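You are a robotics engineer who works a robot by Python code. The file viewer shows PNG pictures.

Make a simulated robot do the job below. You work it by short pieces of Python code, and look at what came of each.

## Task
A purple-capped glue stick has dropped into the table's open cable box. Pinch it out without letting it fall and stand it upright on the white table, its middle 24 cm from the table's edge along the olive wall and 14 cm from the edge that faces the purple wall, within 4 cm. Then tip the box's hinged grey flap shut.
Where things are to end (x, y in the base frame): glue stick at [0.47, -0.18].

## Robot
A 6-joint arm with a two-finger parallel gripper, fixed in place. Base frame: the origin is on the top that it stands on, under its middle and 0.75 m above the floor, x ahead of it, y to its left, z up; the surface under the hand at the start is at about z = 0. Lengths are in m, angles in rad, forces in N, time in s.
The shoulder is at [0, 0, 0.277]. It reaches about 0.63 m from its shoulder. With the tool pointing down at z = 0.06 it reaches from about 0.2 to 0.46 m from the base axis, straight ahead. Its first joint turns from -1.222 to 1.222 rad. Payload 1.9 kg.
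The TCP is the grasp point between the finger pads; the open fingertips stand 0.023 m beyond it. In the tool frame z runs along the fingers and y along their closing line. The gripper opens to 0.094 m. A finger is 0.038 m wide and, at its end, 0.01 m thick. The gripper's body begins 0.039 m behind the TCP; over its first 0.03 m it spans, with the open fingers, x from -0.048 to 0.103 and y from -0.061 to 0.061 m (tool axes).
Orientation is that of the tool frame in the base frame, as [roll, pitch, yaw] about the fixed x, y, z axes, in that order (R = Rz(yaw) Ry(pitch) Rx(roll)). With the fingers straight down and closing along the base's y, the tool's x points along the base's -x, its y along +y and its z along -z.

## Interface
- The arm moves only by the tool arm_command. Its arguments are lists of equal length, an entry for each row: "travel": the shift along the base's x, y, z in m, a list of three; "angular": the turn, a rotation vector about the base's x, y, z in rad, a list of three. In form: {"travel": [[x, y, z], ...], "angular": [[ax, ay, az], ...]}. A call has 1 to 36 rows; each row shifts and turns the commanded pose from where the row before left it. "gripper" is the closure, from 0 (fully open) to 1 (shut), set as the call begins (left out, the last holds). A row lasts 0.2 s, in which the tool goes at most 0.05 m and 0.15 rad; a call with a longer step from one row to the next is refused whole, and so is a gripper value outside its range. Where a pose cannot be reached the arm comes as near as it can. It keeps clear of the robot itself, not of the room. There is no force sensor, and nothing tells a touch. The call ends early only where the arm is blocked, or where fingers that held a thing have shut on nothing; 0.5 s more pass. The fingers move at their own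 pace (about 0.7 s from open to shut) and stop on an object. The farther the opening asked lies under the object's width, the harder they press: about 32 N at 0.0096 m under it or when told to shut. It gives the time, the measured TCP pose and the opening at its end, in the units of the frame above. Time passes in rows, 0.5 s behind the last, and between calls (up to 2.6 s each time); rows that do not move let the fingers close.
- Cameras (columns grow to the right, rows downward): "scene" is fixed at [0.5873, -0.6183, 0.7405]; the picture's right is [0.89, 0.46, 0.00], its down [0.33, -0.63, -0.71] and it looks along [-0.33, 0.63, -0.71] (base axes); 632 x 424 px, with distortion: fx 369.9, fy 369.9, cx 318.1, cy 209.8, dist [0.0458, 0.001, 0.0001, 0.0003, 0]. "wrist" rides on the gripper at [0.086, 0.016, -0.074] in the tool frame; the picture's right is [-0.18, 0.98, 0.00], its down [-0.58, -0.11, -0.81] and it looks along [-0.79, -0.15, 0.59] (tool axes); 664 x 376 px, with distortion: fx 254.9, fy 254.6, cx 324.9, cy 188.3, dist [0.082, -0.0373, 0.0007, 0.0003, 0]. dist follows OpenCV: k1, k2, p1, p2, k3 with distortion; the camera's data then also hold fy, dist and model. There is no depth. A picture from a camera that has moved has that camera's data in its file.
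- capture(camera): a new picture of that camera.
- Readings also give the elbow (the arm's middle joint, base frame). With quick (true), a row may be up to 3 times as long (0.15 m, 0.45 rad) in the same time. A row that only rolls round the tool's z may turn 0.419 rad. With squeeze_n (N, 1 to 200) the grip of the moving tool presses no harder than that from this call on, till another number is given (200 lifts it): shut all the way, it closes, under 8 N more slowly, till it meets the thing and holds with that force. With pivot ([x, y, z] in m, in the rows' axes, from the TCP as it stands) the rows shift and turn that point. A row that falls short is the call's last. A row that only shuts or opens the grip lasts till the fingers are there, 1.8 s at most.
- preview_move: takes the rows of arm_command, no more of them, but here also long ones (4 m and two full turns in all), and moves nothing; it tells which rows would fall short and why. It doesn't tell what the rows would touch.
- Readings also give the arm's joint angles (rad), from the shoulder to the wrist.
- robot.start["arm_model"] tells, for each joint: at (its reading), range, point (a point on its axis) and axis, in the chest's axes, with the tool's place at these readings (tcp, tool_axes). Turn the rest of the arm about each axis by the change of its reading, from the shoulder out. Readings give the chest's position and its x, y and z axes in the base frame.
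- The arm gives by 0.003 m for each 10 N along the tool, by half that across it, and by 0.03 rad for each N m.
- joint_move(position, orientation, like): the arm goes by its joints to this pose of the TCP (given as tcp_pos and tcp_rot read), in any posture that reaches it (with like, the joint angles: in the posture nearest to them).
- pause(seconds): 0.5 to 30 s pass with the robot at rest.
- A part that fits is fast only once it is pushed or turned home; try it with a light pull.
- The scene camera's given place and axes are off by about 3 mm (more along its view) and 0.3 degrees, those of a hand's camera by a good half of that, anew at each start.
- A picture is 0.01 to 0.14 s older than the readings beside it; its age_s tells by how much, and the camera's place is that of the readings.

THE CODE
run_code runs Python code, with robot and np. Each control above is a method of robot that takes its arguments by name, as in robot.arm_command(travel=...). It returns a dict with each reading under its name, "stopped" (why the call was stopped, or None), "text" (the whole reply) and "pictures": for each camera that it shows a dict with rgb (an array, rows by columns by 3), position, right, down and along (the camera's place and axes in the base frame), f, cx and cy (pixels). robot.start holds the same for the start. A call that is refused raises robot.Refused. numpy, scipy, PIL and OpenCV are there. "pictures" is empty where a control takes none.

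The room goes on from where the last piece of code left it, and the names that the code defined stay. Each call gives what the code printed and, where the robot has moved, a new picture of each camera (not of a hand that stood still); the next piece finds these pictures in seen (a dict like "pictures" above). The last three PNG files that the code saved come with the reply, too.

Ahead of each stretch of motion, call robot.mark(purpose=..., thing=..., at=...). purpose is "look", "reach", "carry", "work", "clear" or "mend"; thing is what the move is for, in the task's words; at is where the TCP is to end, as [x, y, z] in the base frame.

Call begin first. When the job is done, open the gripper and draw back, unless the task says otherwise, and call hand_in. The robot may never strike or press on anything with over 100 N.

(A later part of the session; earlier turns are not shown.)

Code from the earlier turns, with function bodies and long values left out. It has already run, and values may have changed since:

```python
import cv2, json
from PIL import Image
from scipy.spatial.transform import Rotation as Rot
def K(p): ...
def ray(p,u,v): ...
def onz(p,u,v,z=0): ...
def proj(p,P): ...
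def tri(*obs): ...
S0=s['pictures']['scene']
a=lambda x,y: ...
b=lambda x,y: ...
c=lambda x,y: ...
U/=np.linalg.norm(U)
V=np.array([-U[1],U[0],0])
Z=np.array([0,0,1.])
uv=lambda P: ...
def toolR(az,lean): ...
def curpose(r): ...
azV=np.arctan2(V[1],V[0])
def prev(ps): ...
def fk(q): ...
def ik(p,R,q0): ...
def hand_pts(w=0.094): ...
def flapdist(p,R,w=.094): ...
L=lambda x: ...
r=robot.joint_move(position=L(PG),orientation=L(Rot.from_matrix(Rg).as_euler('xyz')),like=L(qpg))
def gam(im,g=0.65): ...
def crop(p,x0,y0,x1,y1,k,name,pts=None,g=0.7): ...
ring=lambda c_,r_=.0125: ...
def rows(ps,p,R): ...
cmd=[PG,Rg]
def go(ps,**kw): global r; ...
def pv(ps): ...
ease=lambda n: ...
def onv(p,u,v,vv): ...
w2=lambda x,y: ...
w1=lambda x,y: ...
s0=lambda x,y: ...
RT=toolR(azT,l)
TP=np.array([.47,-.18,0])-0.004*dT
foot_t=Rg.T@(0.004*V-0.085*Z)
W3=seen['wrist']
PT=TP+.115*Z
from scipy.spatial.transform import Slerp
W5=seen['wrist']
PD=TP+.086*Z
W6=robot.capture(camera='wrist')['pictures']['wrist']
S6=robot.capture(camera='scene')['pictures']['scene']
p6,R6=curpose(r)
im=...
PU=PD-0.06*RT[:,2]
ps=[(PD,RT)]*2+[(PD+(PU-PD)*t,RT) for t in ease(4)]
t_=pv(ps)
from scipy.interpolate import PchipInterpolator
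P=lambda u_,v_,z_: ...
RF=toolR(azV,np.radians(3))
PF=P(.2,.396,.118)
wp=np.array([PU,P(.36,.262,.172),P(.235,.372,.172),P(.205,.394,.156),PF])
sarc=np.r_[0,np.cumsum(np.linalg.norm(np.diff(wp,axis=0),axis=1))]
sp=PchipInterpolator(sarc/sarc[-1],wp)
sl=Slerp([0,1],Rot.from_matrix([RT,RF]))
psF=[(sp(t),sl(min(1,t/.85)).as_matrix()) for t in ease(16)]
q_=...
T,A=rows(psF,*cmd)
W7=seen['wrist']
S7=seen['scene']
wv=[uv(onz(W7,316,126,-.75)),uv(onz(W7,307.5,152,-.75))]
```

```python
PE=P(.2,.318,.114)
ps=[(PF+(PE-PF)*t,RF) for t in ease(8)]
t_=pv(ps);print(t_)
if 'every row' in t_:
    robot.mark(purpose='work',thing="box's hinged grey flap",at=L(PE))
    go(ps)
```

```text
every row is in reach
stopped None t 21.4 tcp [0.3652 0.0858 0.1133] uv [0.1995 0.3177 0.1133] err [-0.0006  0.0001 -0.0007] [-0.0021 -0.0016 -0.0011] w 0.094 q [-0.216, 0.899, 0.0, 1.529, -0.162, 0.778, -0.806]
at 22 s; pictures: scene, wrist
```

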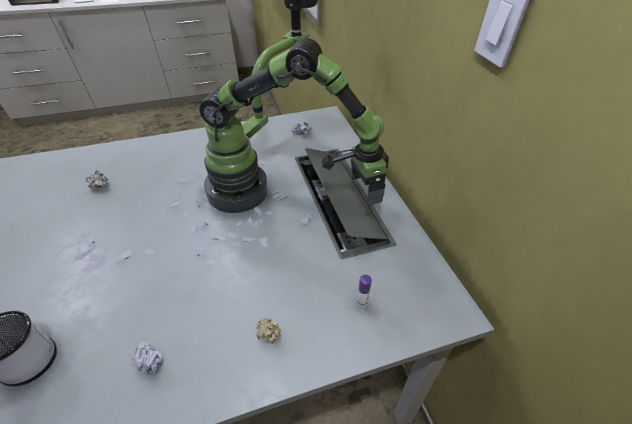

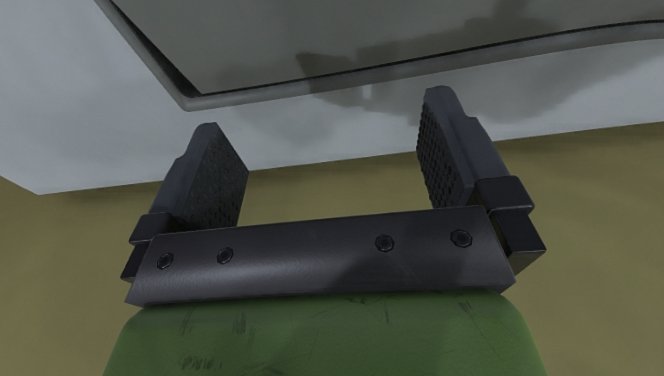

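```python
print(robot.pause(seconds=1.5)['time'])
S8=robot.capture(camera='scene')['pictures']['scene']
crop(S8,280,130,410,270,8,'a.png')
```

```text
23.5
at 24 s; pictures: scene, wrist, a.png
```

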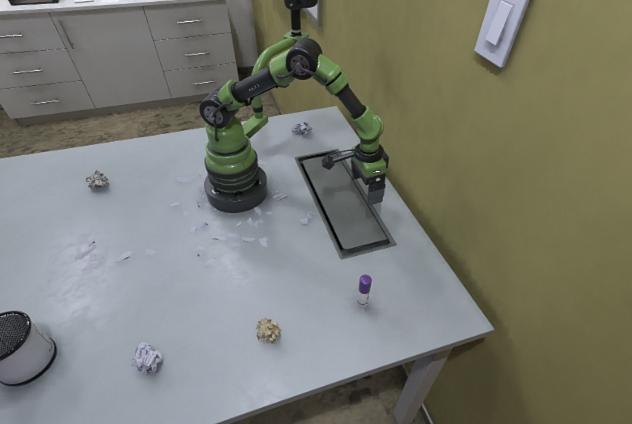

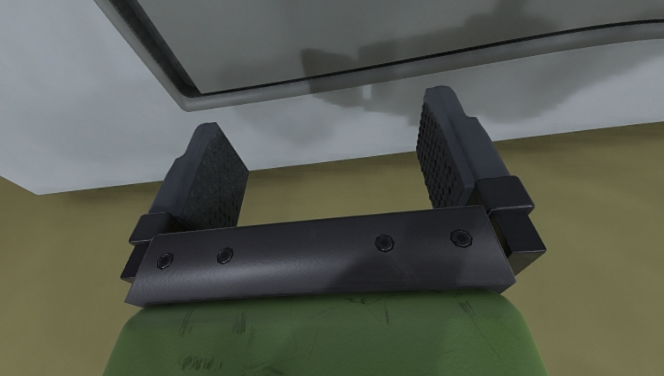

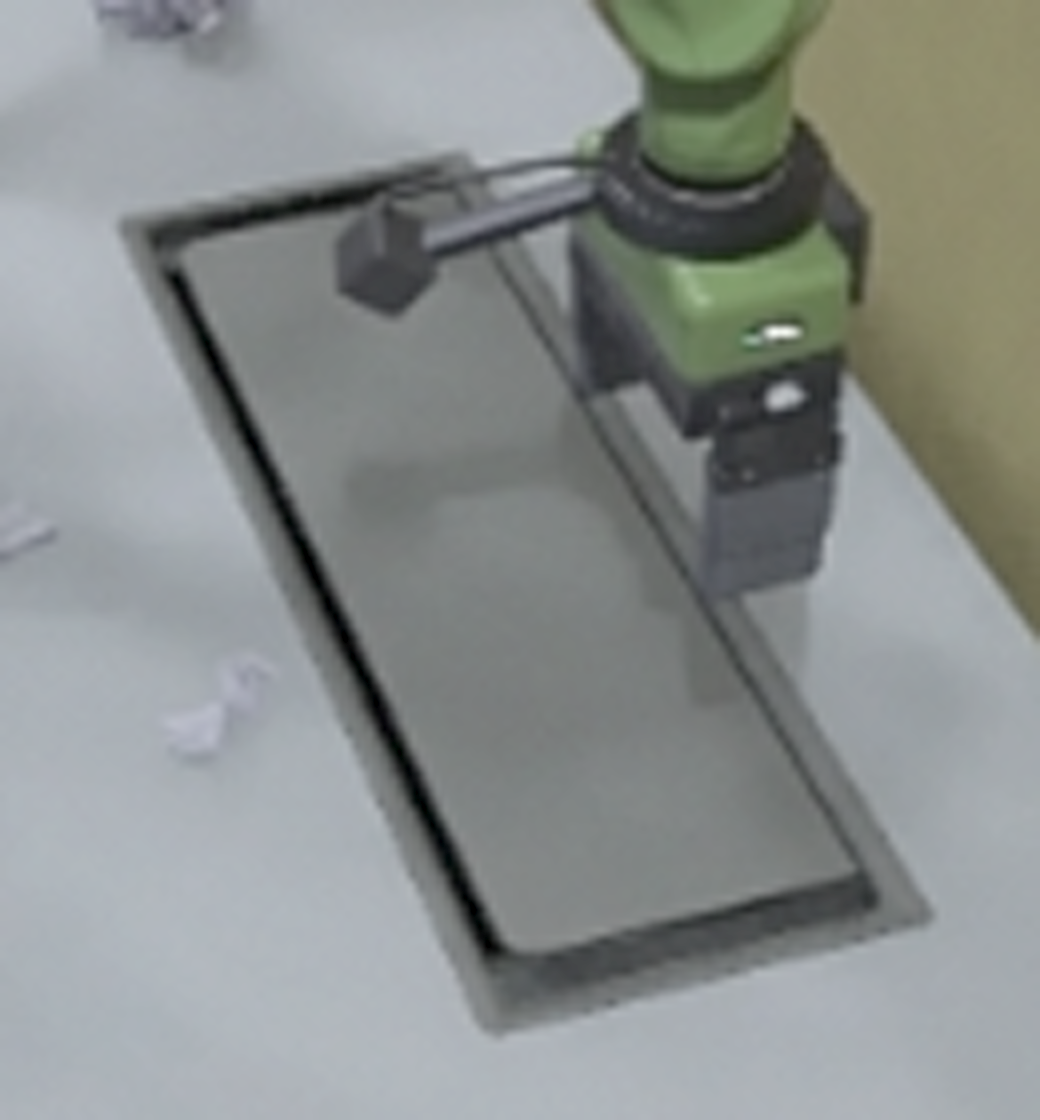

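```python
PH=P(.185,.285,.22)
ps=[(PE+(PH-PE)*t,RF) for t in ease(5)]
t_=pv(ps);print(t_)
if 'every row' in t_:
    robot.mark(purpose='clear',thing="box's hinged grey flap",at=L(PH))
    go(ps)
S9=robot.capture(camera='scene')['pictures']['scene']
f8=lambda x,y:(S8,280+(x+.5)/8-.5,130+(y+.5)/8-.5)
print('flap corners',[uv(onz(*f8(*k),z=.002)) for k in((505,960),(862,872),(168,245))])
X=onz(S9,365.7,278.5,.097);print('stick',X,'to edges',0.4433-X@V,0.6036-X@U)
crop(S9,280,130,420,320,6,'a.png',g=.9)
Image.fromarray(np.vstack([S0['rgb'],S9['rgb']])).save('b.png')
```

```text
every row is in reach
stopped None t 25.0 tcp [0.3302 0.0697 0.2213] uv [0.1859 0.2816 0.2213] err [-0.0017 -0.003   0.0013] [-0.0021 -0.0016 -0.0011] w 0.094 q [-0.195, 0.538, 0.0, 1.653, -0.253, 1.061, -0.901]
flap corners [array([0.3061, 0.2155, 0.002 ]), array([0.3075, 0.3394, 0.002 ]), array([-0.084,  0.216,  0.002])]
stick [ 0.4714 -0.1809  0.097 ] to edges 0.24068086235222413 0.14111836063829158
at 25 s; pictures: scene, wrist, a.png, b.png
```

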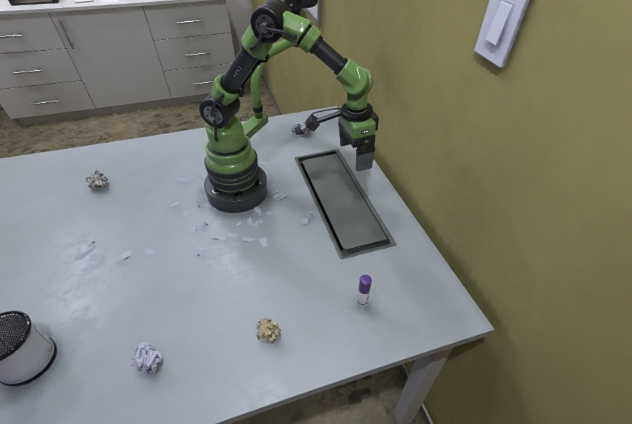

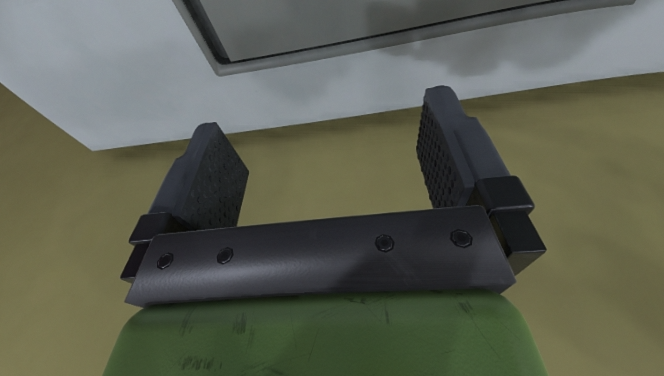

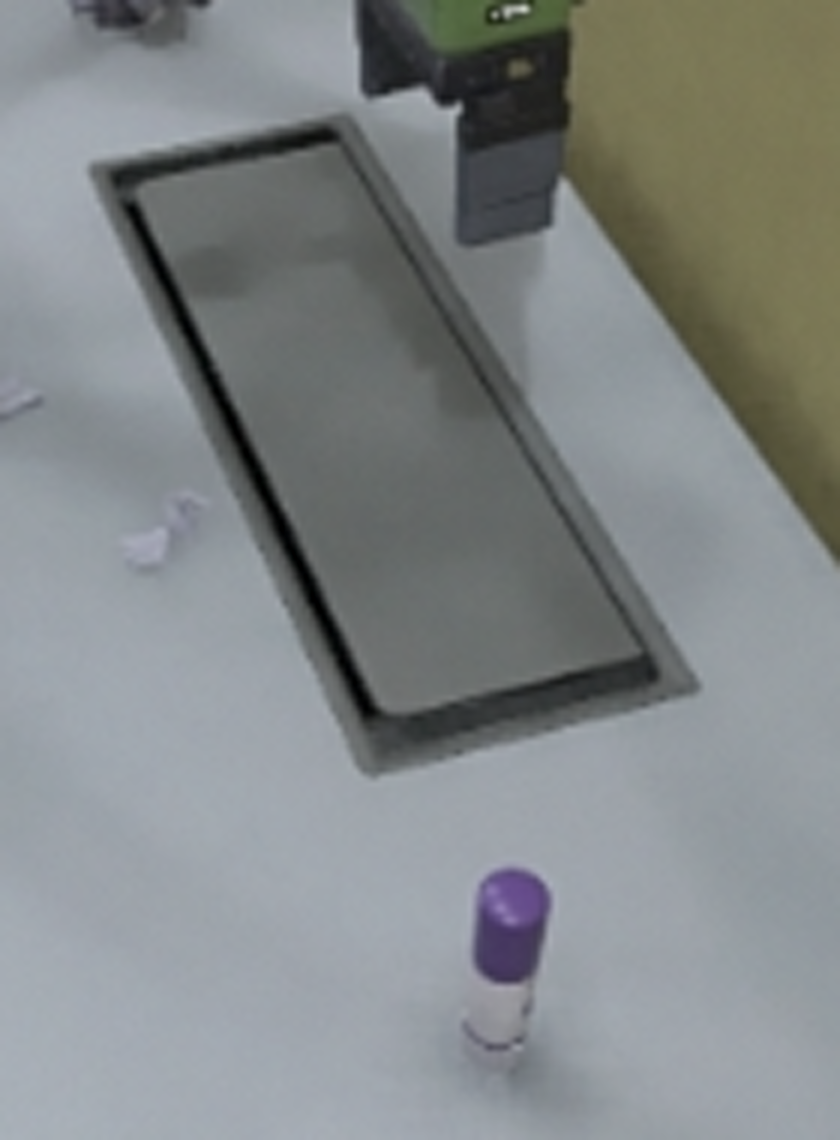

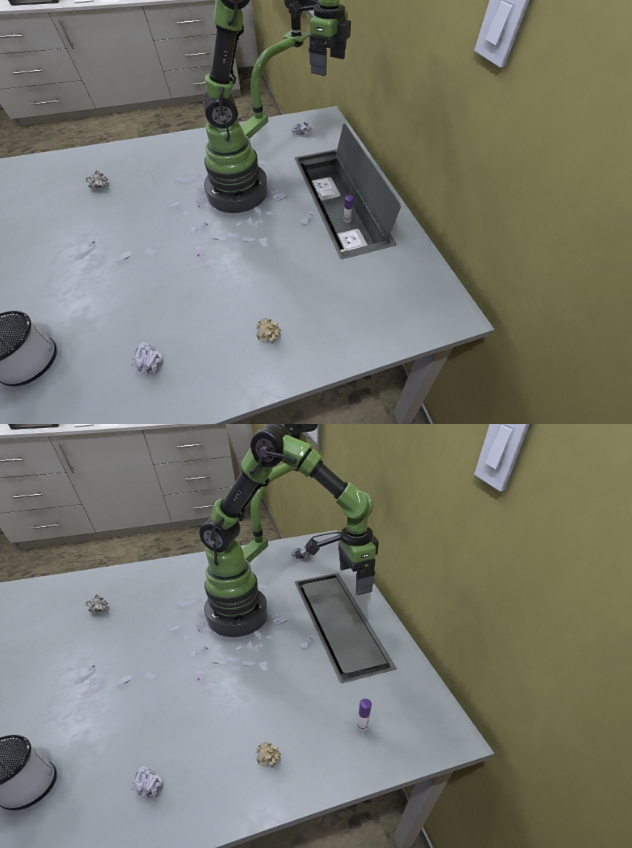

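Request:
hand_in()

```text
Handed in.
```

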